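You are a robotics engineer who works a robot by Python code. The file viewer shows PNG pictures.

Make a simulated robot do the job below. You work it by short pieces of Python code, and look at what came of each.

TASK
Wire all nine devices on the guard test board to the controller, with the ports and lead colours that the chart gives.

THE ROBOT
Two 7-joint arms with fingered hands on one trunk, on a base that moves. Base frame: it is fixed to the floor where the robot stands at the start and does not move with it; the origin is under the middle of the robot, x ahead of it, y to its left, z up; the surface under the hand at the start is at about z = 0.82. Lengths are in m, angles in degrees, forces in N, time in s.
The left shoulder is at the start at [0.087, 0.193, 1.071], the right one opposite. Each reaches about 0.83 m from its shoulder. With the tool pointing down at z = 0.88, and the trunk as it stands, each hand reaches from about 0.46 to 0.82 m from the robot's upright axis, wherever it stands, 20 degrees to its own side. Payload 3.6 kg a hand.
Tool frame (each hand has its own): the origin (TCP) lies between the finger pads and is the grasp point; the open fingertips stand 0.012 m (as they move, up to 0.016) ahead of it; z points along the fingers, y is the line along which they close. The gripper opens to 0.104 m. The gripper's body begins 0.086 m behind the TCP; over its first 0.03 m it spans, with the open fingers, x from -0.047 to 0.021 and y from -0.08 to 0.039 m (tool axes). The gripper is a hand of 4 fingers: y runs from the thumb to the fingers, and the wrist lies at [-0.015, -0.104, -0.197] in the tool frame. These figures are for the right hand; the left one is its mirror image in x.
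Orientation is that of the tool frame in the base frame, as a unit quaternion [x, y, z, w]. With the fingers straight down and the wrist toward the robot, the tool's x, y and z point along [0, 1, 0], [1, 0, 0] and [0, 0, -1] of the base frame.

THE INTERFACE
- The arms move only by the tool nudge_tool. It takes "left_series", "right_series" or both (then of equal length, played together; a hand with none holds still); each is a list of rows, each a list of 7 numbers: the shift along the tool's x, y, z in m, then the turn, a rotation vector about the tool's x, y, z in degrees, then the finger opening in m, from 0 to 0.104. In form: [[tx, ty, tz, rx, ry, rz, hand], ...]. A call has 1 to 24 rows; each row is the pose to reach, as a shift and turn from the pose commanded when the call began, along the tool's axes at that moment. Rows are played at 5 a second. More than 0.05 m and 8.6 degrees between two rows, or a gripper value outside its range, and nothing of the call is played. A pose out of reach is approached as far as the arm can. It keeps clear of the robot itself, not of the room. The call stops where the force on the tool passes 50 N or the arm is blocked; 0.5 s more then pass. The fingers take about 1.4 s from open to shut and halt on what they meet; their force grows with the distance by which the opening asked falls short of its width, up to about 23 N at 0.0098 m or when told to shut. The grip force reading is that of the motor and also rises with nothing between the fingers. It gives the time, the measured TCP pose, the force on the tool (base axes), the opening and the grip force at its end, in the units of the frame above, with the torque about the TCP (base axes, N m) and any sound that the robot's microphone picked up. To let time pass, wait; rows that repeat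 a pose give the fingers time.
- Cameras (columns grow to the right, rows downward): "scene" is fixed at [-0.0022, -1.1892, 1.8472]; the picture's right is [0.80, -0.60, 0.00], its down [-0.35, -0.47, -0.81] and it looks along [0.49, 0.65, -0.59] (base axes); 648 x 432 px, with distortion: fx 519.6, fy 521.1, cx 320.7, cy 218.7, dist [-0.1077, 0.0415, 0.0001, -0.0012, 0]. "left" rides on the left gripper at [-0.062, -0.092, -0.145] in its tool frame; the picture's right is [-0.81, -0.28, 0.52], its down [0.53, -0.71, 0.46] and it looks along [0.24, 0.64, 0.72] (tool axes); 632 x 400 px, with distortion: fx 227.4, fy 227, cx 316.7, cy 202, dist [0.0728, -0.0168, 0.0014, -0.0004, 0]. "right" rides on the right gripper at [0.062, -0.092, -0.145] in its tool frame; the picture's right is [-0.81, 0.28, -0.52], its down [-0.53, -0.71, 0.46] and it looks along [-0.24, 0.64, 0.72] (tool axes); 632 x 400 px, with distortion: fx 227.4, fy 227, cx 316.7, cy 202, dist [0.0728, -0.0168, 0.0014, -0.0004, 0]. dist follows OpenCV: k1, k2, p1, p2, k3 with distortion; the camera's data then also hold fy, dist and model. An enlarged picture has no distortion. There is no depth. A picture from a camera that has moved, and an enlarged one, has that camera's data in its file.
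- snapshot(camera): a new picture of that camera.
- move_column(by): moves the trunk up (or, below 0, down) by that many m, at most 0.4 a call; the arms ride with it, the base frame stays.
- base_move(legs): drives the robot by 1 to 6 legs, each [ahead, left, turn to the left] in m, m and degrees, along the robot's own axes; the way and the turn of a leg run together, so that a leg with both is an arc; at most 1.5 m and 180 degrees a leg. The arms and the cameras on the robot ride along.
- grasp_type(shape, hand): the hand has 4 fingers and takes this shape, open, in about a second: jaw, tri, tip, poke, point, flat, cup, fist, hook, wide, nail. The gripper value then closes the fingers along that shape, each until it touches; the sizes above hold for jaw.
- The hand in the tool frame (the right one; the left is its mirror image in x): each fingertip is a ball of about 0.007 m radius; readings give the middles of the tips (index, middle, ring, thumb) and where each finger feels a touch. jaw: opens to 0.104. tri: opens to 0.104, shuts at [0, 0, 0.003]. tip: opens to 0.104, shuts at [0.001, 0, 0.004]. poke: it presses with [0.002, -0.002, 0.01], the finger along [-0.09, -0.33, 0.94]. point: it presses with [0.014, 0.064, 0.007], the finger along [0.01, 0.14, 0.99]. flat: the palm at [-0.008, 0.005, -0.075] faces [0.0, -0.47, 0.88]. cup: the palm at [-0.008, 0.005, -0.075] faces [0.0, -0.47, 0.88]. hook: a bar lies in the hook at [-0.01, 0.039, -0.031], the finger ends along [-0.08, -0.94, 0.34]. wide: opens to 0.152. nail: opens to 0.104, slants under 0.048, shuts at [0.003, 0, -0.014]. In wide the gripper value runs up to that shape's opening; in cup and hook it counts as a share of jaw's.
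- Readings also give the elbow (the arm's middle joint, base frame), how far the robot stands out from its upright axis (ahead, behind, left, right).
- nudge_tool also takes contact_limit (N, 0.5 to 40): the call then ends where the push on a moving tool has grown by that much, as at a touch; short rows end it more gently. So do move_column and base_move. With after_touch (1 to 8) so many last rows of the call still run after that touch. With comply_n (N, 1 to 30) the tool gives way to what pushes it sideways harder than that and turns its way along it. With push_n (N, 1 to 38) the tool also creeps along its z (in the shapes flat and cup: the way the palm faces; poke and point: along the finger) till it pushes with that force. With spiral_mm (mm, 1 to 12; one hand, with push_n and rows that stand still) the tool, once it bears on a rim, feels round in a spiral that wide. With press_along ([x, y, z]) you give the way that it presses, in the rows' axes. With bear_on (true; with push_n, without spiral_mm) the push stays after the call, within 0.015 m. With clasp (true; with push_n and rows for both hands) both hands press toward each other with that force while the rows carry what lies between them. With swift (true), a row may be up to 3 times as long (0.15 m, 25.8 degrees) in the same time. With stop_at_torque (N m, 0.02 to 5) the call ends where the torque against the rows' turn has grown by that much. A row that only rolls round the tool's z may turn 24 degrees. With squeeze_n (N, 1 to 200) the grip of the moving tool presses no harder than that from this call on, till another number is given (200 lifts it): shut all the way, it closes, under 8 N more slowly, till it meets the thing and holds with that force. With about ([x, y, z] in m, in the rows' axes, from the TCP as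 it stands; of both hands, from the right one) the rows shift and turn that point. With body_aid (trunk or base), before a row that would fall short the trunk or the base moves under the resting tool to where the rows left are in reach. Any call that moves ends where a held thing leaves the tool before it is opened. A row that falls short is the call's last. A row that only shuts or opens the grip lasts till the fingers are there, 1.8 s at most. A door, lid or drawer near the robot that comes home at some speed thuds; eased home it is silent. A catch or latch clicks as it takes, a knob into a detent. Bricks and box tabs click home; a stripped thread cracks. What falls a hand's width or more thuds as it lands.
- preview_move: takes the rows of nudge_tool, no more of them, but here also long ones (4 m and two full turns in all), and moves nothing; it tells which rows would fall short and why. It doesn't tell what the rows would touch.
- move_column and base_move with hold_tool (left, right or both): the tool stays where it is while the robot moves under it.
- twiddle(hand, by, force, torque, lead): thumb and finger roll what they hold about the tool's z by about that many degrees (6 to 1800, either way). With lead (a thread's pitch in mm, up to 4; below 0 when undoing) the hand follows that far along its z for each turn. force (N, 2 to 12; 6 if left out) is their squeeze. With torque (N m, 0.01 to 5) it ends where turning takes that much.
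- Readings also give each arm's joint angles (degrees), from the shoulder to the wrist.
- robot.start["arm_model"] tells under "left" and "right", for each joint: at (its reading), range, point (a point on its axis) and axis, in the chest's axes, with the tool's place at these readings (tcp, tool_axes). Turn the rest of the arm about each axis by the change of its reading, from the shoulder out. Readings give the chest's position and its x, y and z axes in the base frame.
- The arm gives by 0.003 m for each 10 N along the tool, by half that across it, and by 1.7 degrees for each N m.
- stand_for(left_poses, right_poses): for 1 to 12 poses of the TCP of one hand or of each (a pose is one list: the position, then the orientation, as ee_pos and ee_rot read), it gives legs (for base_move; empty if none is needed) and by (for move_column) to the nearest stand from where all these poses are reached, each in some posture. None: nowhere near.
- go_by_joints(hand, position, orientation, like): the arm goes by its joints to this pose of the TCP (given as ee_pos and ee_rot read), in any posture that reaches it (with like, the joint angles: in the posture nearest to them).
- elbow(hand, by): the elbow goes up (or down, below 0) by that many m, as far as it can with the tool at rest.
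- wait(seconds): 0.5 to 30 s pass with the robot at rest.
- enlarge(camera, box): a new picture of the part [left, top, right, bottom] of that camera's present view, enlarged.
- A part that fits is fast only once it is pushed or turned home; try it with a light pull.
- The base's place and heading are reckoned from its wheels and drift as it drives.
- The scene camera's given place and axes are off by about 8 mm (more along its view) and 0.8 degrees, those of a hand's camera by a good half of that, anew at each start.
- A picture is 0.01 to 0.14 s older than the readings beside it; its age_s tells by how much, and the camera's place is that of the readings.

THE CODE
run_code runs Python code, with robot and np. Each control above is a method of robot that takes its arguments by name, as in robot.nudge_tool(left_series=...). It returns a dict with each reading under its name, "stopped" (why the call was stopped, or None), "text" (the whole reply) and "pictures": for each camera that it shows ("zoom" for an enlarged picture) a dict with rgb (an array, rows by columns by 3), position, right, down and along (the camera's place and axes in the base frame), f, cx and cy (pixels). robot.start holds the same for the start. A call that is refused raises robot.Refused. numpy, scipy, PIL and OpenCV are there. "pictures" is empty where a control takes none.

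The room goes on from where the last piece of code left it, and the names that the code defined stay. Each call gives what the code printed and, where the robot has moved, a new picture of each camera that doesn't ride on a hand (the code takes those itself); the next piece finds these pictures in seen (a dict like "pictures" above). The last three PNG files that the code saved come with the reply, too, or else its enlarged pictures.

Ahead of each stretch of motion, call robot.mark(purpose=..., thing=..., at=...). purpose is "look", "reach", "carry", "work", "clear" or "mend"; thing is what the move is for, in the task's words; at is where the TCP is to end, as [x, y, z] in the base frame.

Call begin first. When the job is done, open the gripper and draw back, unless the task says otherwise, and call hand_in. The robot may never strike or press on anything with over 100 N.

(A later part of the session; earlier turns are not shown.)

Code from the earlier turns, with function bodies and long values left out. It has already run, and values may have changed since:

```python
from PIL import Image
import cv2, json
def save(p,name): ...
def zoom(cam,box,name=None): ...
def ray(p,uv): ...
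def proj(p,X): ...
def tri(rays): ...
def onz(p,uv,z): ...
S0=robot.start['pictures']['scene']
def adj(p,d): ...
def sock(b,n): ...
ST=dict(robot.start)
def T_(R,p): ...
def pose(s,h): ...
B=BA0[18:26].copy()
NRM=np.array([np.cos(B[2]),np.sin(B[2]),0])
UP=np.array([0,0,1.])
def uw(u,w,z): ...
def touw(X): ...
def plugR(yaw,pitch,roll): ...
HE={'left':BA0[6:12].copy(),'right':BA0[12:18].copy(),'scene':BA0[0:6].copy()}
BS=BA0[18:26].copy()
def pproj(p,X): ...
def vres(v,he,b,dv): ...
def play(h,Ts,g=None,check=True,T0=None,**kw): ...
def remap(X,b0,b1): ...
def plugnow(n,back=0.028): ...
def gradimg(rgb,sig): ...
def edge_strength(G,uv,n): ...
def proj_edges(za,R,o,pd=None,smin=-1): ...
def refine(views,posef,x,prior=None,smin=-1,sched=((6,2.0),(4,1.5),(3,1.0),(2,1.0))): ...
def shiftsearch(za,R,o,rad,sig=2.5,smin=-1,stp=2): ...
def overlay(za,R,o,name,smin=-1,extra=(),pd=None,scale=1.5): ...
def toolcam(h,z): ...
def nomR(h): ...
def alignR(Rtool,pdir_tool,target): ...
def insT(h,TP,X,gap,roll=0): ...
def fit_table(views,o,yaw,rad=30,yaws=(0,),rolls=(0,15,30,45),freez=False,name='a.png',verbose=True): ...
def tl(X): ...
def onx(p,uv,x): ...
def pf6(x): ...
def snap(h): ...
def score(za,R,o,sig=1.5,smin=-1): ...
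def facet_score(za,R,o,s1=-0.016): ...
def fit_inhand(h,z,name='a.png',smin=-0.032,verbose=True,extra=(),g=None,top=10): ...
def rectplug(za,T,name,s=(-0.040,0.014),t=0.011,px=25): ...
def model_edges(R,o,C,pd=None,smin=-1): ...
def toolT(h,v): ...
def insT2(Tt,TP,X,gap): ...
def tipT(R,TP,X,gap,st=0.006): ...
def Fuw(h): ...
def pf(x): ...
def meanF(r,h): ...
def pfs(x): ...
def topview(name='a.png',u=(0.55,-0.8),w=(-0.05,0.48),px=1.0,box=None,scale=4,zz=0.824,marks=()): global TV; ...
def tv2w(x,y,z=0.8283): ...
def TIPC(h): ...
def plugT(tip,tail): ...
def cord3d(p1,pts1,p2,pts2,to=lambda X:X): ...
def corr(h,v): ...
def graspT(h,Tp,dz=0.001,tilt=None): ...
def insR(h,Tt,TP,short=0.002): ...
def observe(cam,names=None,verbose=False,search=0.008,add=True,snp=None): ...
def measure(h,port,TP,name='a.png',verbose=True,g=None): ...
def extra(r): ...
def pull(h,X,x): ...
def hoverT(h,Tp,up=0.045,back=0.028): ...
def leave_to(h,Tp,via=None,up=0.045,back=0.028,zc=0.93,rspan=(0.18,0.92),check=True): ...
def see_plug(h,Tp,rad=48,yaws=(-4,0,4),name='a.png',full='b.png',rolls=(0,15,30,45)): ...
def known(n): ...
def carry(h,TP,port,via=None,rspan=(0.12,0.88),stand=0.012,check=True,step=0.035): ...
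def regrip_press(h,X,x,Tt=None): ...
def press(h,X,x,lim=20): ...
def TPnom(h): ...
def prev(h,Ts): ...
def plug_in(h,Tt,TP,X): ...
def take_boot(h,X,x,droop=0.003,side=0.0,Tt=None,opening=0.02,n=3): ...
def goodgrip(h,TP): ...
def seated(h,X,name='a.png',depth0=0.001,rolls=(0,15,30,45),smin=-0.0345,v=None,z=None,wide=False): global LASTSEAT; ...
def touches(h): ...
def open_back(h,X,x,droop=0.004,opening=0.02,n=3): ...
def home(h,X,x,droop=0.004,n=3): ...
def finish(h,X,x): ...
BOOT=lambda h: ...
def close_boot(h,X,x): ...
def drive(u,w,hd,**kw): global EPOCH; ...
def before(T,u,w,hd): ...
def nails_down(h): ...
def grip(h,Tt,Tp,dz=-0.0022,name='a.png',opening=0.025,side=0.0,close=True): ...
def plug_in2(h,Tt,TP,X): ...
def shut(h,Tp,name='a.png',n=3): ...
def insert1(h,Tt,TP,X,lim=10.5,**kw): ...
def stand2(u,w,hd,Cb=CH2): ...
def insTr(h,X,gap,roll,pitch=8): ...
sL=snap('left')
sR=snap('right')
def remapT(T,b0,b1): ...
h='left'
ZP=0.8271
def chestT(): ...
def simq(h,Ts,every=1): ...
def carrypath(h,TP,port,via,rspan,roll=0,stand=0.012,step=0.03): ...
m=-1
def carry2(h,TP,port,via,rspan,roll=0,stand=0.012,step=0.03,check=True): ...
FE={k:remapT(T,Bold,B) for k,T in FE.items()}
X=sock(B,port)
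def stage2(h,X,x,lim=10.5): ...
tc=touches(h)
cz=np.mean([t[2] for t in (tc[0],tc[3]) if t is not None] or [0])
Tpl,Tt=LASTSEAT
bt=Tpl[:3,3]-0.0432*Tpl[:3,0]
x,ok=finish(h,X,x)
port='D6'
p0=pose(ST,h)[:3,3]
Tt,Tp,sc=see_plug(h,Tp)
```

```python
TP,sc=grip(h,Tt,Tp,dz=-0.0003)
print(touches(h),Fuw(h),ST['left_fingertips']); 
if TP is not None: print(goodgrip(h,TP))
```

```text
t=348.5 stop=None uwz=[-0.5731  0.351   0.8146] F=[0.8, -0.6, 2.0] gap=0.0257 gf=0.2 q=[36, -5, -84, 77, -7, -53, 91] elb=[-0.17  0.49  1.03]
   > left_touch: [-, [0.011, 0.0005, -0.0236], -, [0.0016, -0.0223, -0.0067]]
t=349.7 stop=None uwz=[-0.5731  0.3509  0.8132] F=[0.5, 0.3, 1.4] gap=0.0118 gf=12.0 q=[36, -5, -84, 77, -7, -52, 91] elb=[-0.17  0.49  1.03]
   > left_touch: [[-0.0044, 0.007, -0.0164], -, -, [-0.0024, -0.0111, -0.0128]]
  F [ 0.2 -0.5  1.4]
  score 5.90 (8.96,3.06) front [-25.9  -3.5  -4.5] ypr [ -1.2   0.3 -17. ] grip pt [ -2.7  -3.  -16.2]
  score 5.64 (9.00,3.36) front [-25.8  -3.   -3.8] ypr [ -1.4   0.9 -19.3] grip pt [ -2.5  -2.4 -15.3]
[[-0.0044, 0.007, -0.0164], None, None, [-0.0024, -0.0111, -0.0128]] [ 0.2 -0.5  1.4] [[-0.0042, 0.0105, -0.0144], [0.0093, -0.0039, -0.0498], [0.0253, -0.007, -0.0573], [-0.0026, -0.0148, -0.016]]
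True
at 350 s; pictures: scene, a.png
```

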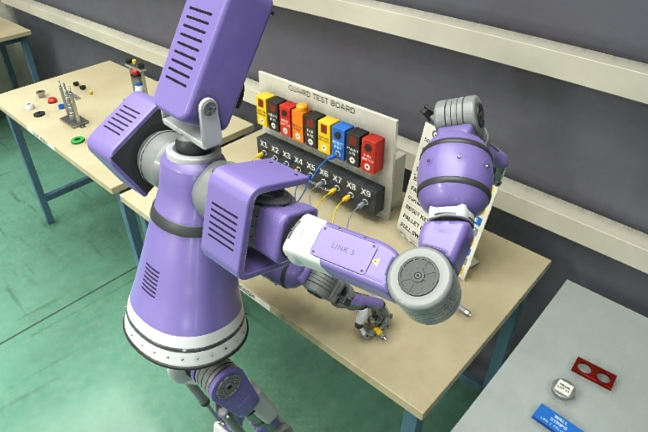

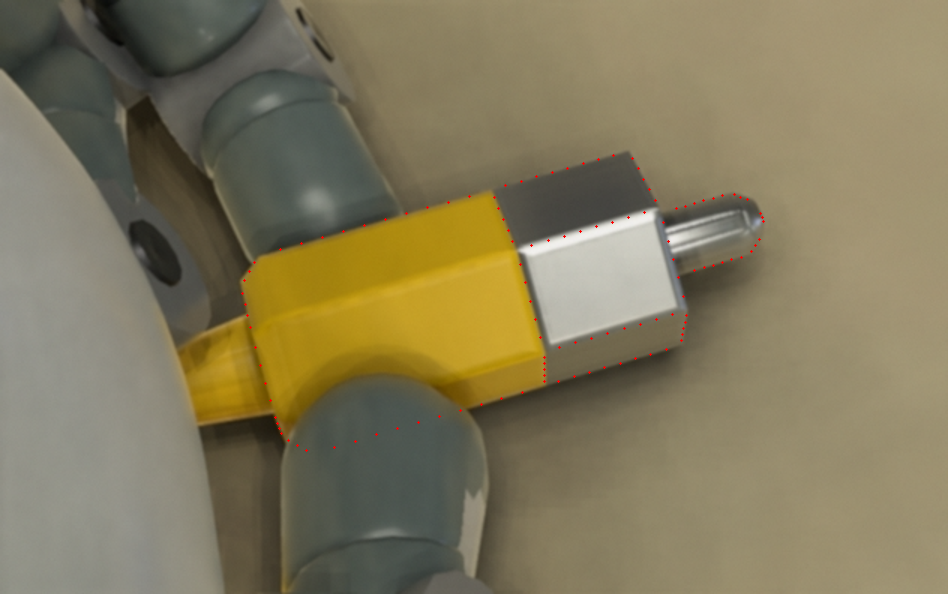

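```python
z=zoom('scene',[240,100,400,240]);save(z,'a.png')
print(touw(pose(ST,h)[:3,3]))
p0=pose(ST,h)[:3,3];Ti=insT(h,TP,sock(B,port),0.012);p1=Ti[:3,3]
via=[p0+0.055*UP+0.005*NRM,uw(-0.36,0.28,0.99),uw(-0.13,0.17,1.075),p1-0.05*NRM+0.008*UP]
Ts,X,Ti=carrypath(h,TP,port,via,(0.1,0.9),0,step=0.036)
print(len(Ts));prev(h,Ts);simq(h,Ts,4)
for T in Ts: print(touw(T[:3,3]))
```

```text
[-0.5731  0.3509  0.8132]
23
  preview: every row is in reach
0 [ 35  -5 -82  80  -6 -55  88] 0.0 18
4 [ 34   7 -72 108  -4 -75  85] 0.0 30
8 [ 27  10 -56 124 -13 -96  87] 0.0 19
12 [  20   -3  -34  127  -32 -105   76] 0.0 10
16 [  29  -12  -13  117  -46 -105   74] 0.0 10
20 [ 43  -7  -2  87 -44 -95  90] 0.0 16
22 [ 48  -5  -3  76 -42 -92  94] 0.0 18
[-0.5711  0.349   0.8284]
[-0.5588  0.3434  0.8543]
[-0.5366  0.3355  0.8796]
[-0.5108  0.3269  0.9008]
[-0.483   0.3181  0.9193]
[-0.4542  0.3091  0.9361]
[-0.4251  0.2994  0.9519]
[-0.3961  0.2891  0.9669]
[-0.3681  0.2785  0.9806]
[-0.3409  0.2676  0.9932]
[-0.314   0.2564  1.005 ]
[-0.2873  0.2446  1.0161]
[-0.2603  0.2322  1.0268]
[-0.2328  0.2191  1.0369]
[-0.2042  0.2047  1.0461]
[-0.1745  0.1887  1.0535]
[-0.1451  0.1712  1.0577]
[-0.1167  0.1516  1.0566]
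[-0.0924  0.1299  1.0461]
[-0.0738  0.105   1.0311]
[-0.0613  0.0754  1.0188]
[-0.0573  0.0524  1.0128]
[-0.0569  0.0422  1.0109]
at 350 s; pictures: scene, a.png
```

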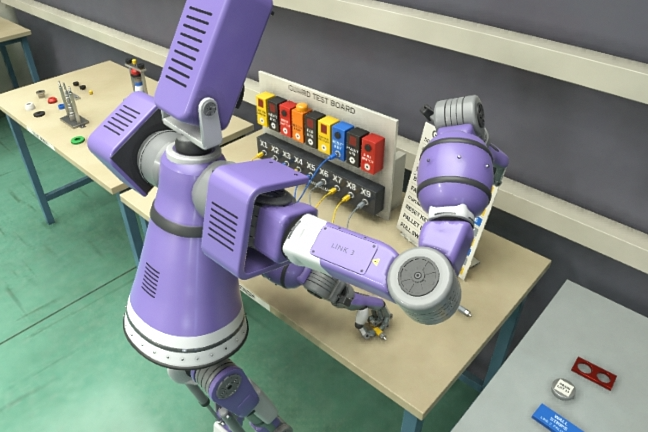

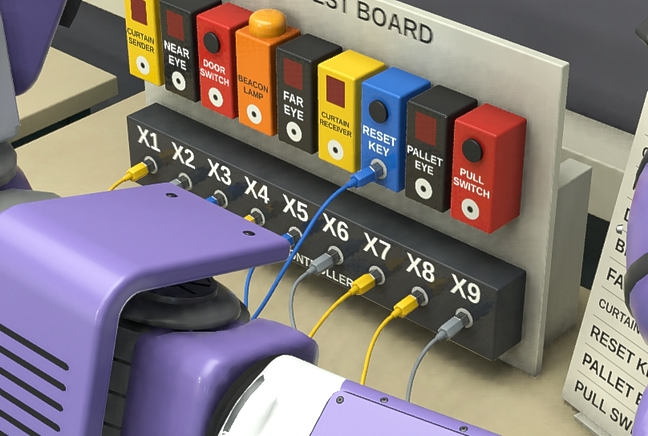

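```python
via=[p0+0.055*UP+0.005*NRM,uw(-0.36,0.28,0.98),uw(-0.13,0.18,1.04),p1-0.055*NRM+0.004*UP]
X=carry2(h,TP,port,via,(0.1,0.9),step=0.036)
print(touches(h),Fuw(h))
save(snap(h),'b.png')
Tt,TP=measure(h,port,TP,g=[0.003*m,-0.002,-0.015])
```

```text
t=354.8 stop=None uwz=[-0.055   0.0406  1.0075] F=[0.5, -0.9, -0.2] gap=0.0087 gf=5.5 q=[51, 8, -21, 75, -23, -99, 107] elb=[-0.08  0.41  1.09]
   > left_touch: [[-0.0038, 0.006, -0.014], -, -, [-0.0028, -0.0085, -0.0141]]
[[-0.0038, 0.006, -0.014], None, None, [-0.0028, -0.0085, -0.0141]] [-1.  -0.3 -0.2]
  score 3.61 (9.11,5.50) front [-26.9  -1.7  -3.9] ypr [ 0.4  2.4 50. ] grip pt [ -3.2  -1.9 -14.7]
  score 2.00 (7.46,5.46) front [-27.1  -1.5  -4.6] ypr [-4.4 -1.7  0.4] grip pt [ -4.4   0.4 -17.1]
  score 1.29 (6.96,5.67) front [-27.   -0.9  -4. ] ypr [-6.3 -1.1 -0.2] grip pt [ -4.2   2.  -16.2]
 sockets ['D2', 'D3', 'D4', 'D5', 'D6'] dv [ 0.19 -1.51  0.06 -0.02  0.03 -0.04] cost 2.0
 tip-socket uwz mm [ 4.56  8.6  -2.25] axis lat,up deg [1.6 2.1]
at 355 s; pictures: scene, b.png, a.png
```

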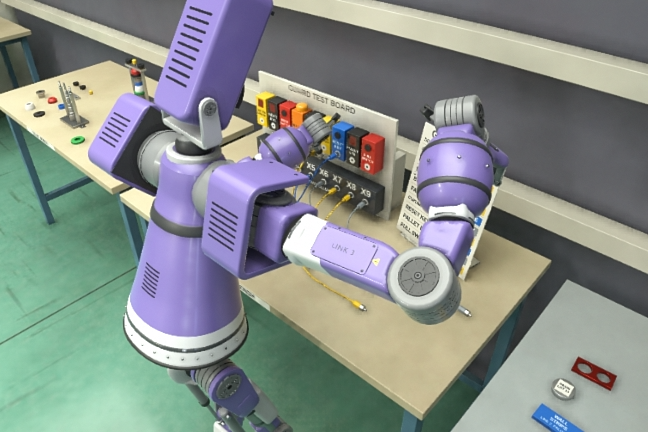

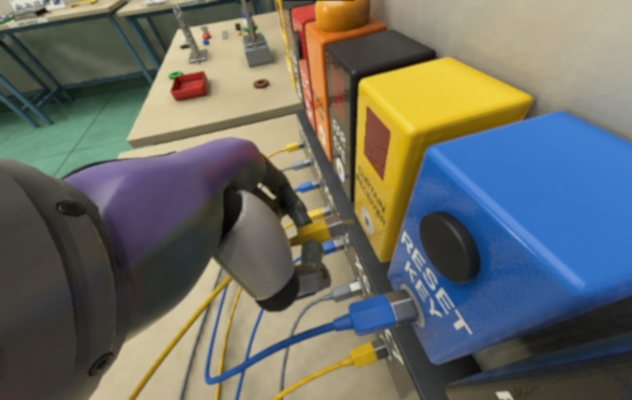

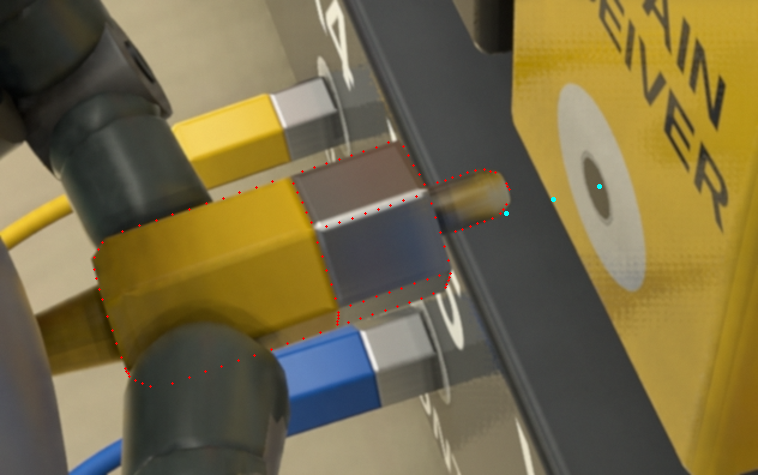

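```python
x,ok=plug_in(h,Tt,TP,X);print(ok)
```

```text
t=357.6 stop=stopped in row 10 (left hand): the force on the tool changed by as much as was asked; the commanded pose now lies on the row's line, as far along as the tool got uwz=[-0.0591  0.0262  1.0108] F=[-4.6, 0.1, -0.7] gap=0.0079 gf=21.0 q=[55, 7, -21, 69, -22, -97, 105] elb=[-0.09  0.39  1.11]
   > left_touch: [[-0.0038, 0.0061, -0.0133], -, -, [-0.0013, -0.0096, -0.014]]
   > stopped in row 10 (left hand): the force on the tool changed by as much as was asked; the commanded pose now lies on the row's line, as far along as the tool got
  lean 0.0 F [ 0.9  4.5 -0.7]
 seat: score 1.8 gap 3.87 mm, offs [-0.2 -0. ], yaw/pitch/roll [ 0.1 -1.1 50.8] ['D3', 'D4', 'D5', 'D6']
t=359.1 stop=None uwz=[-0.0586  0.0431  1.0084] F=[0.2, -0.2, -0.3] gap=0.0199 gf=0.0 q=[51, 8, -21, 76, -22, -99, 104] elb=[-0.08  0.41  1.09]
 seat: score 1.2 gap 4.27 mm, offs [-0.1 -0.1], yaw/pitch/roll [ 2.6 -1.1 50.4] ['D4', 'D5', 'D6']
  boot from tips uwz [-2.6  0.8  3.1]
t=361.0 stop=None uwz=[-0.0614  0.0456  1.0101] F=[-6.9, 1.6, 0.3] gap=0.0023 gf=11.3 q=[51, 7, -21, 76, -23, -100, 104] elb=[-0.09  0.4   1.09]
   > left_touch: [[-0.0102, 0.0028, -0.0108], -, -, [-0.0059, -0.0051, -0.0159]]
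  F [2.7 6.5 0.3]
 seat: score 1.0 gap 4.30 mm, offs [-0.3  0.1], yaw/pitch/roll [ 4.1 -1.7 49.9] ['D1', 'D2', 'D3', 'D4', 'D5', 'D6']
  boot off axis -3.6 1.4 boot in tool [ -7.7  -3.3 -15.4]
t=363.3 stop=stopped in row 8 (left hand): the force on the tool changed by as much as was asked; the commanded pose now lies on the row's line, as far along as the tool got uwz=[-0.0547  0.0408  1.0071] F=[-8.5, -1.4, 1.6] gap=0.0027 gf=11.5 q=[52, 7, -20, 73, -23, -99, 105] elb=[-0.09  0.4   1.1 ]
   > left_touch: [[-0.0099, 0.0004, -0.0129], -, -, [-0.0045, -0.0058, -0.016]]
   > heard: snap
   > stopped in row 8 (left hand): the force on the tool changed by as much as was asked; the commanded pose now lies on the row's line, as far along as the tool got
  F [0.1 8.6 1.6] moved 4.8
 seat: score 0.5 gap 0.13 mm, offs [-0.1 -0. ], yaw/pitch/roll [-0.7  1.1 50.6] ['D4', 'D5', 'D6']
t=364.4 stop=None uwz=[-0.0552  0.0435  1.006 ] F=[3.9, 2.1, 0.2] gap=0.0 gf=23.0 q=[51, 7, -20, 75, -23, -100, 105] elb=[-0.09  0.41  1.09]
   > left_touch: [[-0.0072, -0.0021, -0.0129], -, -, [-0.0059, -0.0042, -0.0134]]
  pull [ 1.4 -4.2  0.2]
 seat: score 0.8 gap 0.56 mm, offs [-0.2  0. ], yaw/pitch/roll [ 0.5  2.5 45.7] ['D2', 'D3', 'D4', 'D5', 'D6']
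True
at 365 s; pictures: scene, b.png, a.png, c.png
```

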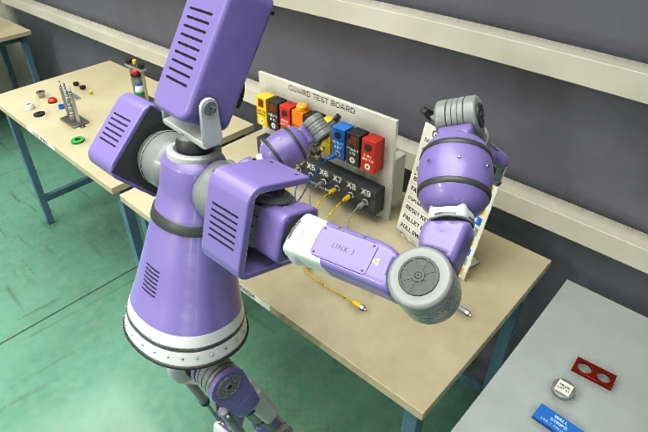

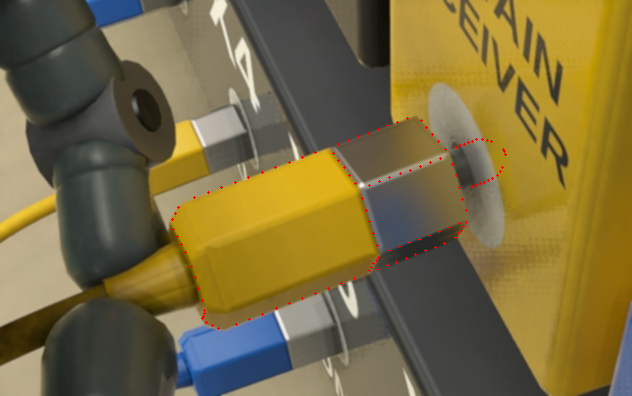

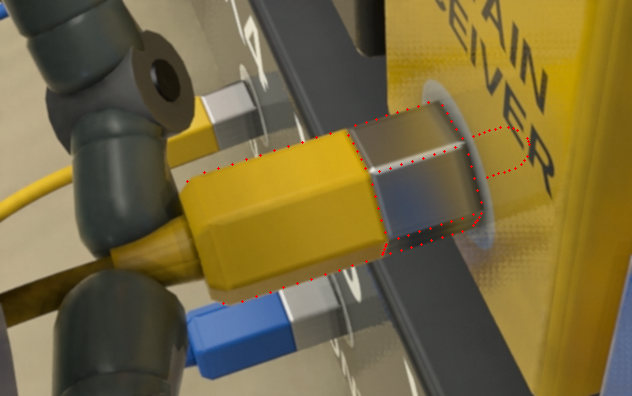

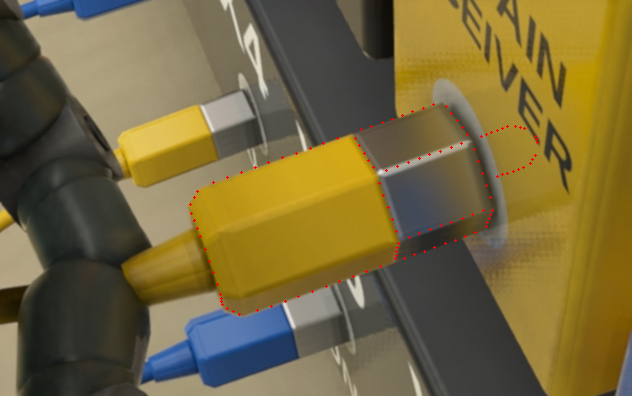

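```python
def markview(cam,names,name='a.png',box=None):
    z=zoom(cam,box) if box else snap(cam)
    za=adj(z,HE[cam]);im=np.asarray(z['rgb']).astype('uint8').copy()
    for n in names:
        T=FE[n];P=np.array([T[:3,3]+0.009*T[:3,0],T[:3,3],T[:3,3]-0.034*T[:3,0]])
        if cam=='scene': P=np.array([remap(p,B,BS) for p in P])
        uv=pproj(za,P) if box else proj(za,P)
        if np.abs(uv).max()>3000: continue
        for p in uv: cv2.circle(im,(int(round(p[0])),int(round(p[1]))),2,(255,0,0),-1)
        cv2.putText(im,n,(int(uv[0][0])+5,int(uv[0][1])),0,0.5,(255,0,0),1)
    Image.fromarray(im).save(name);return za
markview('right',['y3','b2','y4','g2','g3'],'a.png',[0,220,280,400])
markview('scene',['y3','b2','y4','g2','g3','g1'],'b.png',[260,230,420,340])
save(snap(h),'c.png')
```

```text
at 365 s; pictures: a.png, b.png, c.png
```

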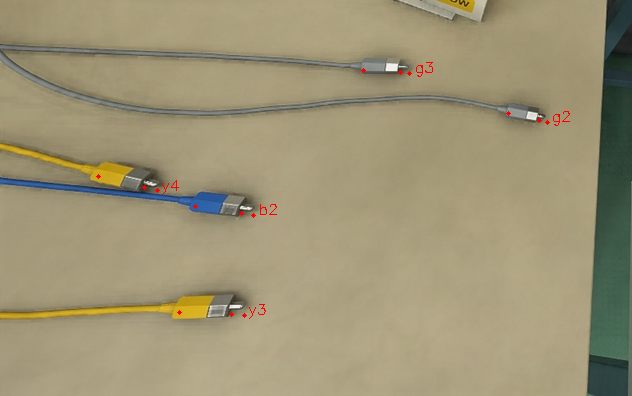

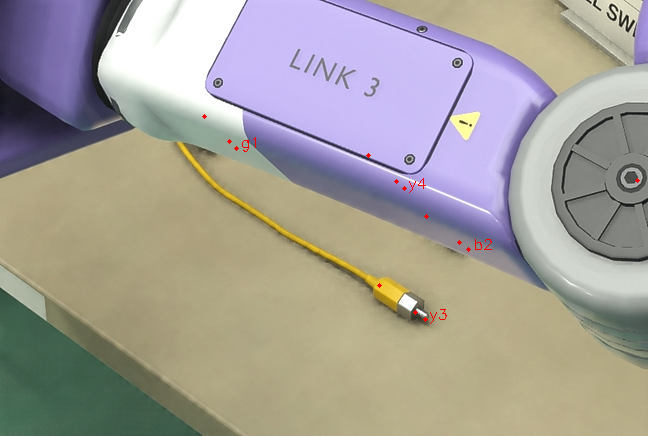

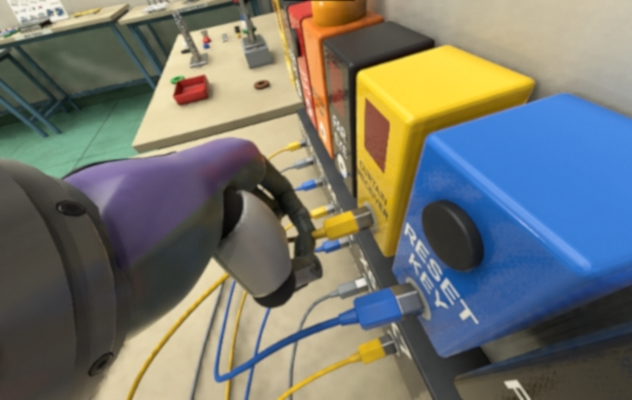

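```python
THING='free end of the yellow lead from X7';PORTNAME='the pull switch';port='D9'
dFE=uw(0.003,-0.003,0)-uw(0,0,0)
for k in FE: FE[k]=T_(FE[k][:3,:3],FE[k][:3,3]+dFE)
Tp=FE['y3'];p0=pose(ST,h)[:3,3]
r=leave_to(h,Tp,via=[p0+0.05*UP-0.012*NRM,uw(-0.2,0.18,1.08),uw(-0.41,0.3,0.94)],rspan=(0.12,0.92))
Tt,Tp,sc=see_plug(h,Tp)
```

```text
t=370.1 stop=None uwz=[-0.4417  0.3163  0.8601] F=[0.4, -0.7, -0.2] gap=0.0259 gf=0.0 q=[22, 12, -61, 105, -4, -61, 71] elb=[-0.08  0.55  1.01]
  plug score 9.41 uwz [-0.4929  0.3135  0.8271] ypr [-80.8  -0.   26.2] moved [ 1.1 -2.5 -0. ]
  sockets [] [0. 0. 0. 0. 0. 0.]
at 370 s; pictures: scene, b.png, a.png
```

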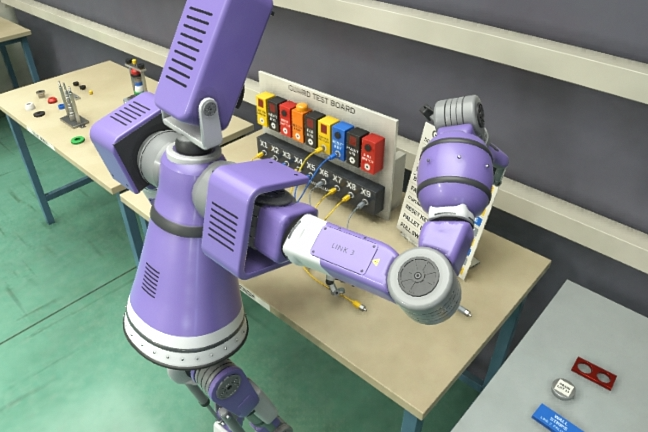

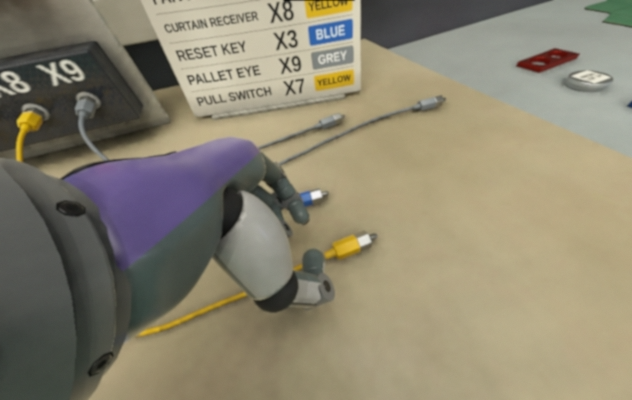

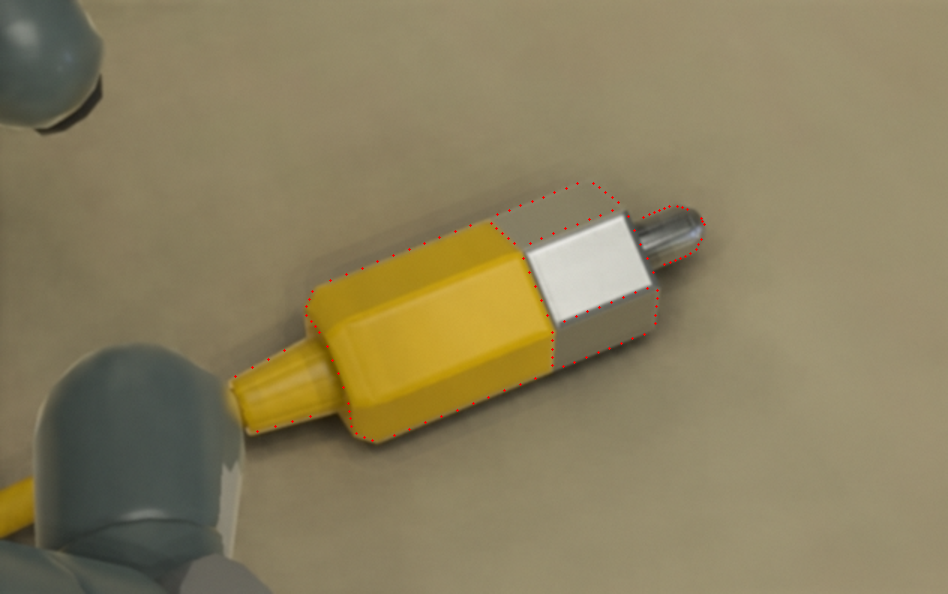

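```python
TP,sc=grip(h,Tt,Tp,dz=-0.0003)
print(touches(h),Fuw(h),ST['left_fingertips']); 
if TP is not None:
    print(goodgrip(h,TP))
    p0=pose(ST,h)[:3,3]
    for roll in (0,-12):
        Ti=insT(h,TP,sock(B,port),0.012,roll=roll);p1=Ti[:3,3]
        via=[p0+0.055*UP+0.005*NRM,uw(-0.33,0.22,0.98),p1-0.06*NRM]
        Ts,X,Ti=carrypath(h,TP,port,via,(0.1,0.9),roll,step=0.03)
        print(len(Ts));prev(h,Ts);simq(h,Ts,5)
```

```text
t=371.7 stop=None uwz=[-0.4701  0.3128  0.8138] F=[0.2, -0.3, 2.5] gap=0.0251 gf=0.0 q=[20, 4, -61, 91, -13, -54, 76] elb=[-0.12  0.56  1.  ]
   > left_touch: [[0.0032, 0.0208, -0.008], [0.0105, 0.001, -0.0239], -, [0.0025, -0.0236, -0.0062]]
t=372.8 stop=None uwz=[-0.4696  0.3142  0.812 ] F=[0.6, -1.0, -0.4] gap=0.0132 gf=5.2 q=[20, 4, -61, 91, -13, -54, 76] elb=[-0.12  0.56  1.  ]
   > left_touch: [[-0.0042, 0.0069, -0.0162], -, -, [-0.0018, -0.0104, -0.0137]]
  F [-1.1 -0.4 -0.4]
  score 6.09 (8.87,2.78) front [-25.8  -3.5  -4. ] ypr [-1.1 -0.6 35.3] grip pt [ -2.7  -3.  -16.1]
  score 5.95 (8.92,2.98) front [-25.6  -3.   -3.3] ypr [-1.3 -0.3 33.6] grip pt [ -2.5  -2.4 -15.2]
  score -1.76 (6.39,8.14) front [-24.2  -4.5  -2.5] ypr [-2.7 -7.6 -1.5] grip pt [ -2.8  -3.2 -17.3]
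[[-0.0042, 0.0069, -0.0162], None, None, [-0.0018, -0.0104, -0.0137]] [-1.1 -0.4 -0.4] [[-0.0038, 0.0121, -0.0152], [0.008, -0.004, -0.0493], [0.0249, -0.0066, -0.0573], [-0.003, -0.0149, -0.0162]]
True
19
  preview: every row is in reach
0 [ 20   5 -61  94 -12 -56  76] 0.0 28
5 [ 21   4 -53 111 -19 -82  84] 0.0 27
10 [ 23  -9 -39 108 -38 -99  91] 0.0 14
15 [  44  -17  -24   78  -46 -106  110] 0.0 6
18 [  57  -15  -24   58  -38 -101  118] 0.0 8
19
  preview: every row is in reach
0 [ 20   5 -61  94 -12 -56  76] 0.0 28
5 [ 21   5 -52 112 -15 -81  85] 0.0 28
10 [  23   -6  -37  110  -29 -100   94] 0.0 15
15 [  43  -15  -21   84  -35 -106  111] 0.0 8
18 [  55  -13  -20   66  -28 -101  118] 0.0 10
at 373 s; pictures: scene, a.png
```

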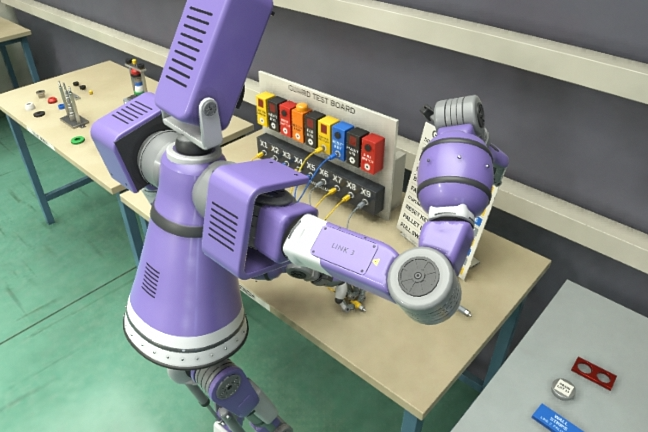

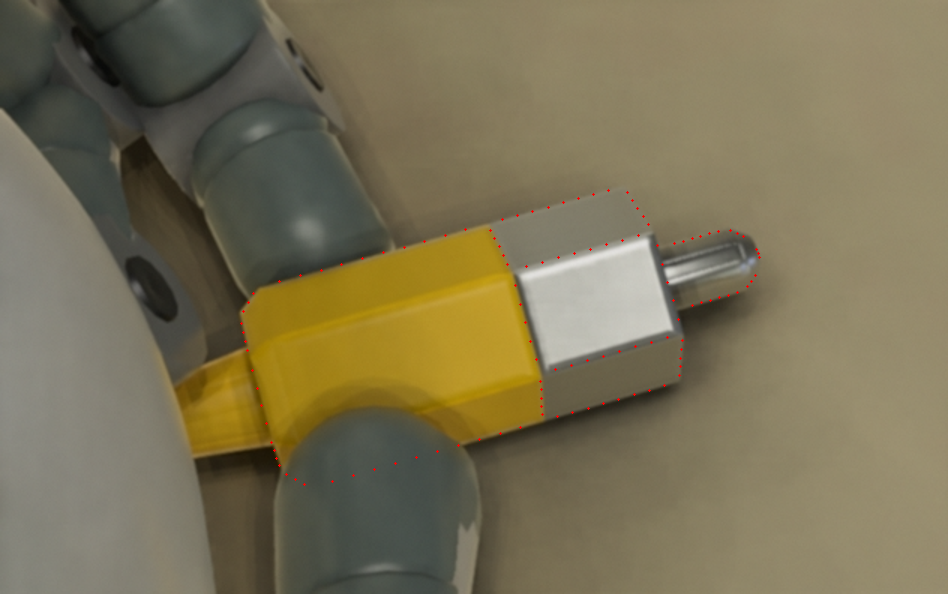

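```python
sLa=adj(sL,HE['left']);sRa=adj(sR,HE['right'])
for nm,a,b in [('bl',(463,236),(92,183))]:
    print(nm,touw(onz(sLa,np.array(a,float),0.825)),touw(onz(sRa,np.array(b,float),0.825)))
print('br',touw(onz(sRa,np.array((223,226),float),0.825)))
X_,e=tri([ray(sLa,np.array((432.,135.))),ray(sRa,np.array((52.,0.)))]);print(touw(X_),e)
save(S0,'a.png')
Ti=insT(h,TP,sock(B,port),-0.009);cam=Ti@np.r_[-0.062,-0.092,-0.145,1];print('cam at seat',touw(cam[:3]),'wrist',touw((Ti@np.r_[0.015,-0.104,-0.197,1])[:3]))
```

```text
bl [-0.3446 -0.0408  0.825 ] [-0.3378 -0.0404  0.825 ]
br [-0.632   0.0275  0.825 ]
[-0.362  -0.1069  1.1804] [np.float64(0.0004903179536044309), np.float64(0.000490317953604525)]
cam at seat [-0.3291  0.0314  1.1684] wrist [-0.3429  0.1235  1.1789]
at 373 s; pictures: a.png
```

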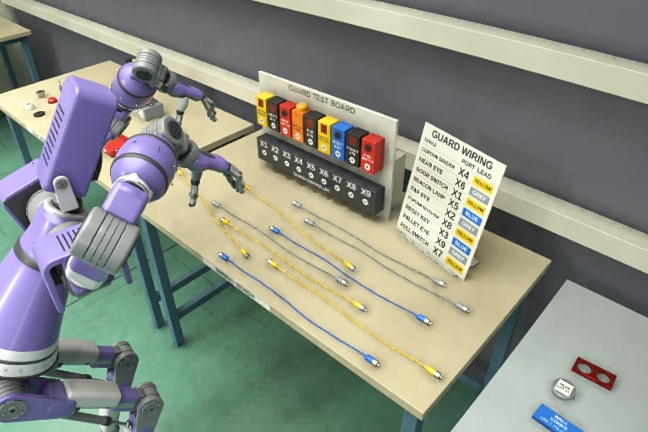

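```python
Ti=insT(h,TP,sock(B,port),0.012);p1=Ti[:3,3]
via=[p0+0.055*UP+0.005*NRM,uw(-0.33,0.22,0.98),p1-0.06*NRM]
X=carry2(h,TP,port,via,(0.1,0.9),step=0.03)
print(touches(h),Fuw(h))
save(snap(h),'b.png')
Tt,TP=measure(h,port,TP,g=[0.003*m,-0.002,-0.015])
```

```text
t=377.1 stop=None uwz=[-0.2356  0.0442  1.0129] F=[-0.5, -0.2, -0.3] gap=0.0099 gf=5.1 q=[64, -5, -48, 59, -10, -107, 131] elb=[-0.16  0.37  1.15]
   > left_touch: [[-0.0045, 0.0065, -0.0148], -, -, [-0.0019, -0.0089, -0.0145]]
[[-0.0045, 0.0065, -0.0148], None, None, [-0.0019, -0.0089, -0.0145]] [-0.1  0.5 -0.3]
  score 4.58 (8.38,3.80) front [-26.8  -3.6  -4.5] ypr [-3.3  4.2 48.4] grip pt [ -2.9  -2.2 -14.5]
  score 4.41 (8.53,4.12) front [-26.6  -3.2  -3.8] ypr [-3.4  4.6 43.5] grip pt [ -2.6  -1.6 -13.7]
  score 2.39 (8.09,5.70) front [-27.   -4.   -5.2] ypr [-3.3  3.4 15.8] grip pt [ -3.2  -2.5 -15.6]
 sockets ['D4', 'D5', 'D8', 'D9'] dv [ 0.19 -1.13  0.73 -0.    0.04 -0.02] cost 1.9
 tip-socket uwz mm [ 1.66 12.2   4.45] axis lat,up deg [-2.  5.]
at 377 s; pictures: scene, b.png, a.png
```

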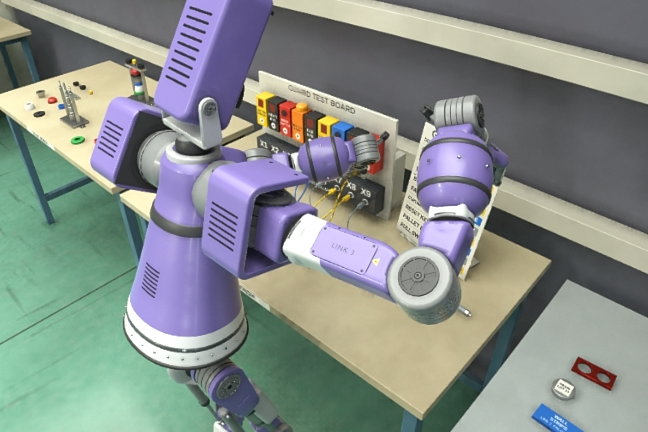

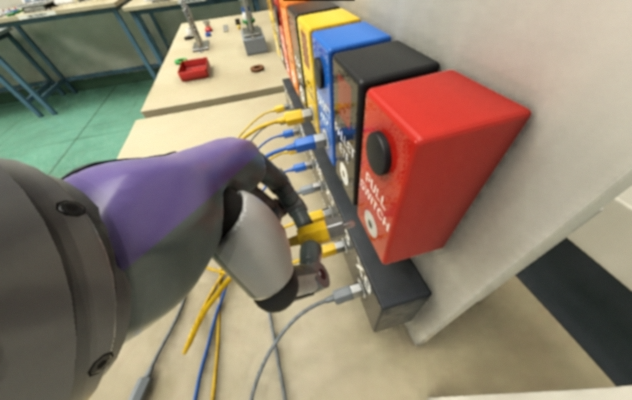

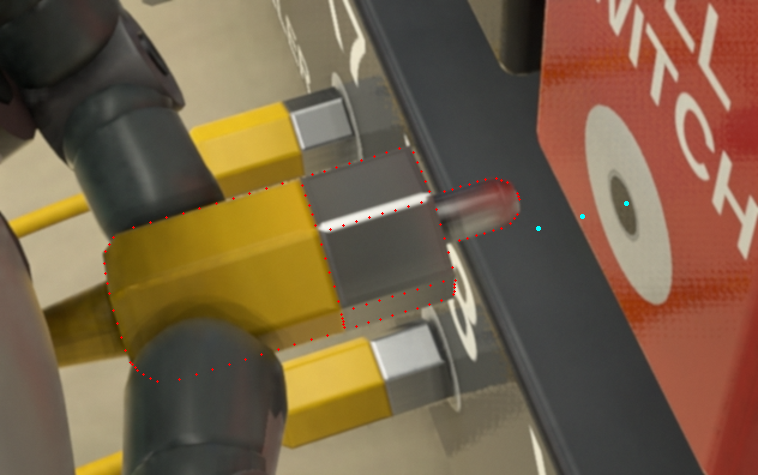

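```python
R,ang,cw=insR(h,Tt,TP);Te=tipT(R,TP,X,-0.009);d=pose(ST,h)@np.linalg.inv(Tt)
if prev(h,[d@tipT(R,TP,X,0.004),d@Te]):
    x,ok=plug_in(h,Tt,TP,X);print(ok)
```

```text
preview: every row is in reach
t=379.9 stop=stopped in row 10 (left hand): the force on the tool changed by as much as was asked; the commanded pose now lies on the row's line, as far along as the tool got uwz=[-0.2399  0.0255  1.0089] F=[-2.2, -0.5, -0.4] gap=0.0091 gf=21.2 q=[77, -8, -61, 38, 10, -101, 136] elb=[-0.18  0.34  1.2 ]
   > left_touch: [[-0.0036, 0.0053, -0.0137], -, -, [-0.0027, -0.0077, -0.0137]]
   > stopped in row 10 (left hand): the force on the tool changed by as much as was asked; the commanded pose now lies on the row's line, as far along as the tool got
  lean 0.0 F [-0.1  2.3 -0.4]
 seat: score 1.2 gap 4.04 mm, offs [-1.4 -0.4], yaw/pitch/roll [ 0.5  3.4 46.4] []
t=382.2 stop=None uwz=[-0.2386  0.0432  1.0081] F=[0.2, -0.1, -0.6] gap=0.0201 gf=0.1 q=[75, 1, -70, 56, 17, -105, 142] elb=[-0.14  0.34  1.19]
 seat: score 2.2 gap 3.82 mm, offs [-0.1 -0. ], yaw/pitch/roll [-0.   1.2 50.6] ['D5', 'D8', 'D9']
  boot from tips uwz [-1.7  0.7  1. ]
t=384.0 stop=None uwz=[-0.2393  0.0428  1.0088] F=[-1.0, 0.5, -0.6] gap=0.0019 gf=12.3 q=[75, 0, -70, 56, 17, -106, 142] elb=[-0.14  0.34  1.19]
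   > left_touch: [[-0.005, 0.0006, -0.0148], -, -, [-0.0038, -0.0044, -0.0145]]
  F [ 0.7  0.9 -0.6]
 seat: score 2.0 gap 4.04 mm, offs [-0.1 -0.1], yaw/pitch/roll [ 3.  -0.7 51.1] ['D5', 'D8', 'D9']
  boot off axis -2.6 0.5 boot in tool [ -5.7  -3.9 -16.4]
t=386.0 stop=stopped in row 8 (left hand): the force on the tool changed by as much as was asked; the commanded pose now lies on the row's line, as far along as the tool got uwz=[-0.2377  0.0374  1.0098] F=[-6.5, 0.0, 0.0] gap=0.0015 gf=12.3 q=[76, -1, -69, 53, 16, -104, 141] elb=[-0.14  0.34  1.19]
   > left_touch: [[-0.0048, 0.0013, -0.0143], -, -, [-0.0016, -0.0052, -0.0166]]
   > heard: snap
   > stopped in row 8 (left hand): the force on the tool changed by as much as was asked; the commanded pose now lies on the row's line, as far along as the tool got
  F [1.1 6.4 0. ] moved 5.3
 seat: score 0.8 gap 0.19 mm, offs [-0.1 -0. ], yaw/pitch/roll [-1.7  3.2 50.8] ['D8', 'D9']
t=387.1 stop=None uwz=[-0.2362  0.042   1.0084] F=[1.2, 0.2, 0.3] gap=0.0003 gf=17.1 q=[75, 0, -69, 55, 16, -105, 141] elb=[-0.14  0.34  1.19]
   > left_touch: [[-0.0056, -0.0023, -0.0138], -, -, [-0.0049, -0.0066, -0.014]]
  pull [-0.  -1.2  0.3]
 seat: score 0.8 gap 0.44 mm, offs [ 0.1 -0.1], yaw/pitch/roll [ 0.6  2.4 47.6] ['D5', 'D8', 'D9']
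True
at 387 s; pictures: scene, b.png, a.png, c.png
```

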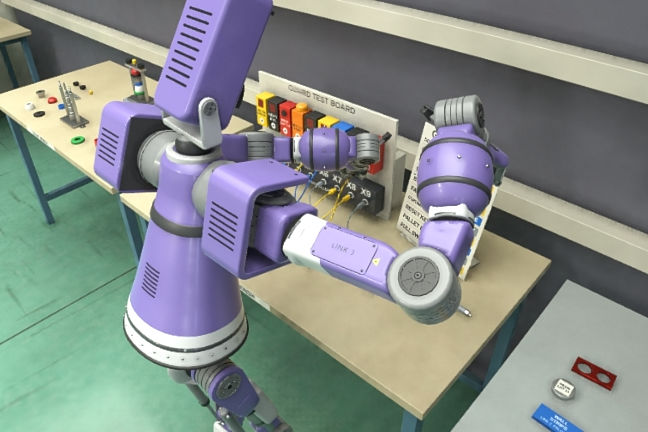

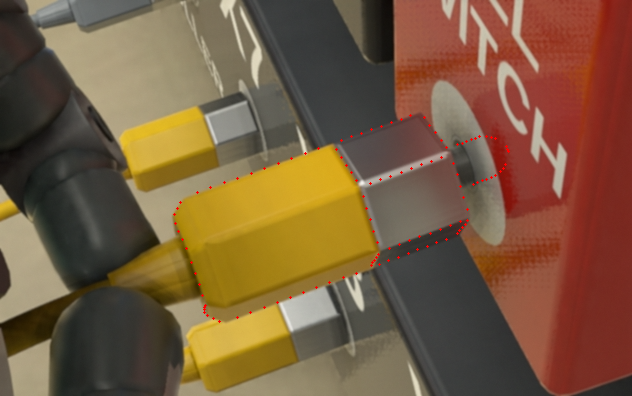

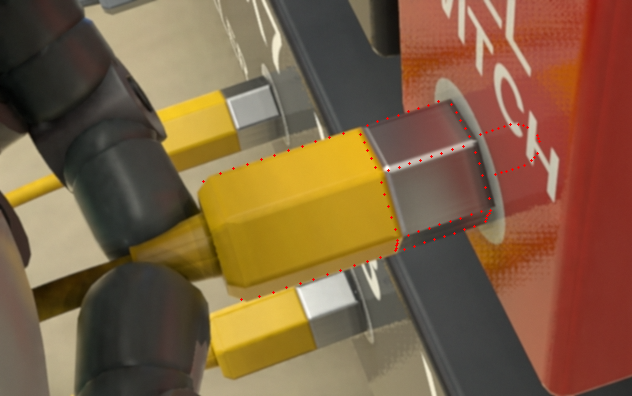

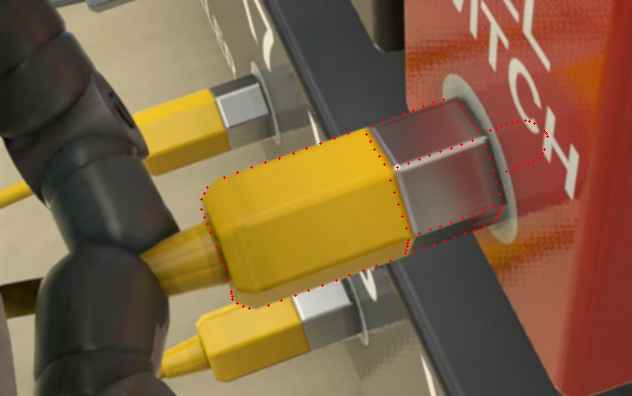

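```python
T0=pose(ST,h);r=play(h,[T_(T0[:3,:3],T0[:3,3]-NRM*k) for k in (0.003,0.0035)],0.0,check=False);print(Fuw(h))
x=seated(h,X,depth0=0.001,rolls=(np.degrees(x[3]),),name='c.png')
markview(h,['g1','y1','y4','b2'],'a.png')
markview('scene',['g1','y1','y4','b2'],'b.png',[240,170,420,300])
```

```text
t=388.1 stop=None uwz=[-0.2359  0.0424  1.008 ] F=[6.2, 2.1, -0.4] gap=0.0003 gf=22.8 q=[75, 1, -69, 56, 16, -106, 142] elb=[-0.14  0.35  1.19]
   > left_touch: [[-0.0067, -0.002, -0.0133], -, -, [-0.0059, -0.0057, -0.0136]]
[ 1.  -6.5 -0.4]
 seat: score 1.0 gap 0.55 mm, offs [-0.3 -0.1], yaw/pitch/roll [ 2.3  0.2 49.8] ['D8']
at 388 s; pictures: scene, c.png, a.png, b.png
```

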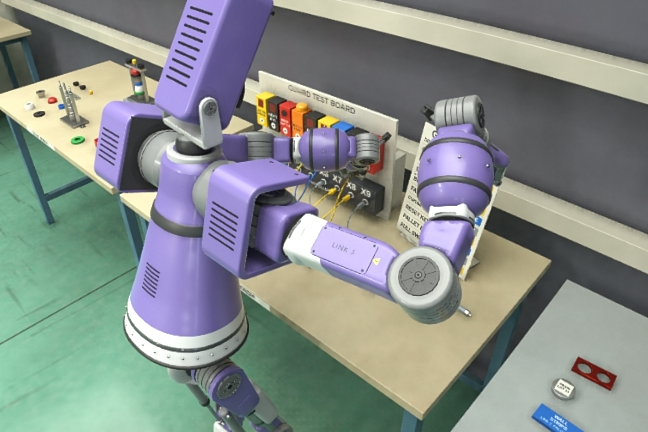

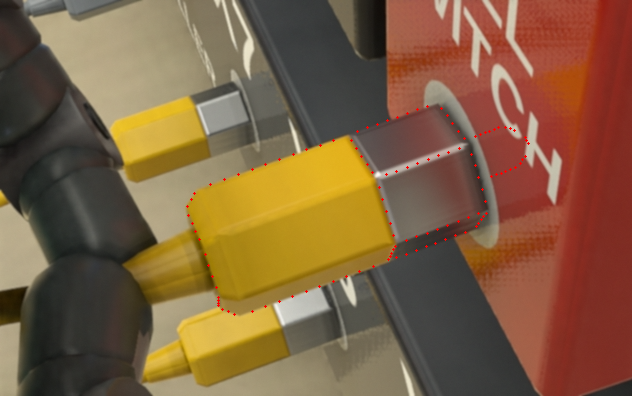

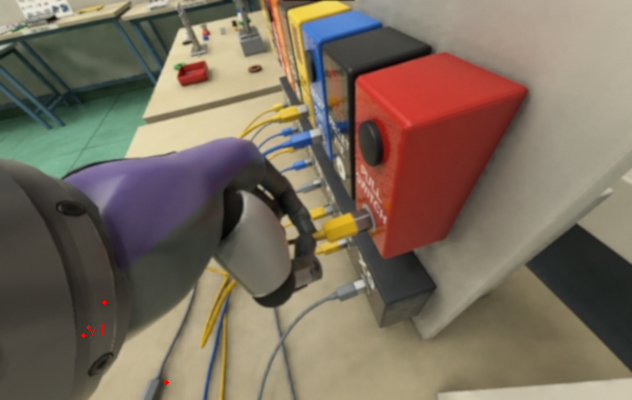

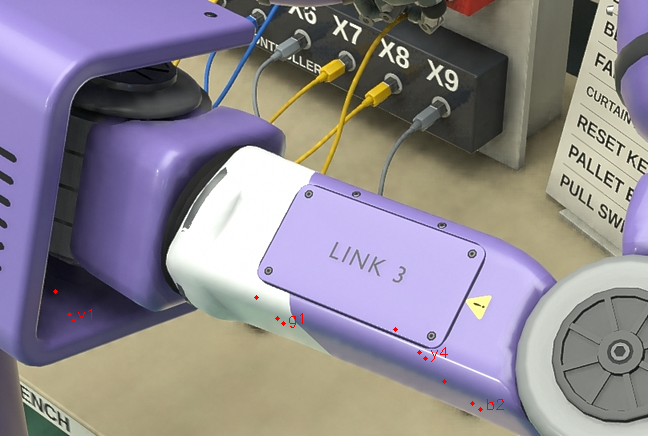

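```python
za=markview(h,['g1'],'a.png',[110,260,330,400])
print(za['rgb'].shape)
```

```text
(396, 632, 3)
at 388 s; pictures: a.png
```

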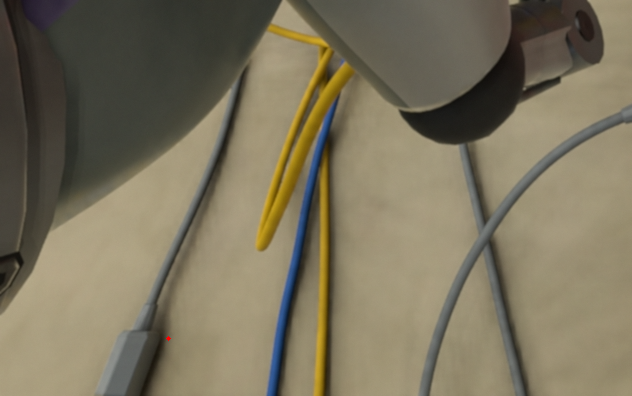

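```python
for nm,p,zz in [('shoulder',(141,333),0.827),('boot end',(152,304),0.827),('body',(119,395),0.827),('cord',(205,185),0.823),('cord',(243,68),0.823),('y3 loop lo',(262,248),0.83),('y3 loop hi',(262,248),0.9),('y3 loop',(262,248),0.95),('blue',(275,390),0.823),('blue',(310,190),0.823),('y2',(275,28),0.83)]:
    print(nm,touw(onz(za,np.array(p,float),zz)))
print(touw(FE['g1'][:3,3]-0.034*FE['g1'][:3,0]))
```

```text
shoulder [-0.2398  0.2788  0.827 ]
boot end [-0.2297  0.2754  0.827 ]
body [-0.2602  0.2848  0.827 ]
cord [-0.1825  0.2582  0.823 ]
cord [-0.1241  0.2424  0.823 ]
y3 loop lo [-0.2233  0.2235  0.83  ]
y3 loop hi [-0.246   0.1868  0.9   ]
y3 loop [-0.2622  0.1606  0.95  ]
blue [-0.2774  0.2192  0.823 ]
blue [-0.2022  0.204   0.823 ]
y2 [-0.1097  0.221   0.83  ]
[-0.2461  0.2649  0.829 ]
at 388 s; pictures: none, as the robot has not moved
```

```python
THING='free end of the grey lead from X2';PORTNAME='the far eye';port='D5'
def FEuw(u,w,hd): 
    return T_(plugR(B[2]+np.radians(hd),0,np.radians(30)),uw(u,w,ZP))
FE['g1']=FEuw(-0.2725,0.2885,-106.5)
Tp=FE['g1'];p0=pose(ST,h)[:3,3]
r=leave_to(h,Tp,via=[p0+0.05*UP-0.012*NRM,uw(-0.23,0.2,1.05),uw(-0.215,0.285,0.95)],rspan=(0.12,0.9))
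Tt,Tp,sc=see_plug(h,Tp)
```

```text
t=394.0 stop=None uwz=[-0.2251  0.2815  0.8584] F=[0.6, 0.6, -0.3] gap=0.0259 gf=0.1 q=[66, 53, -104, 109, 15, -22, 91] elb=[0.12 0.46 1.19]
  plug score 9.61 uwz [-0.2692  0.2846  0.8271] ypr [-98.9  -0.   30. ] moved [3.3 3.9 0. ]
  sockets [] [0. 0. 0. 0. 0. 0.]
at 394 s; pictures: scene, b.png, a.png
```

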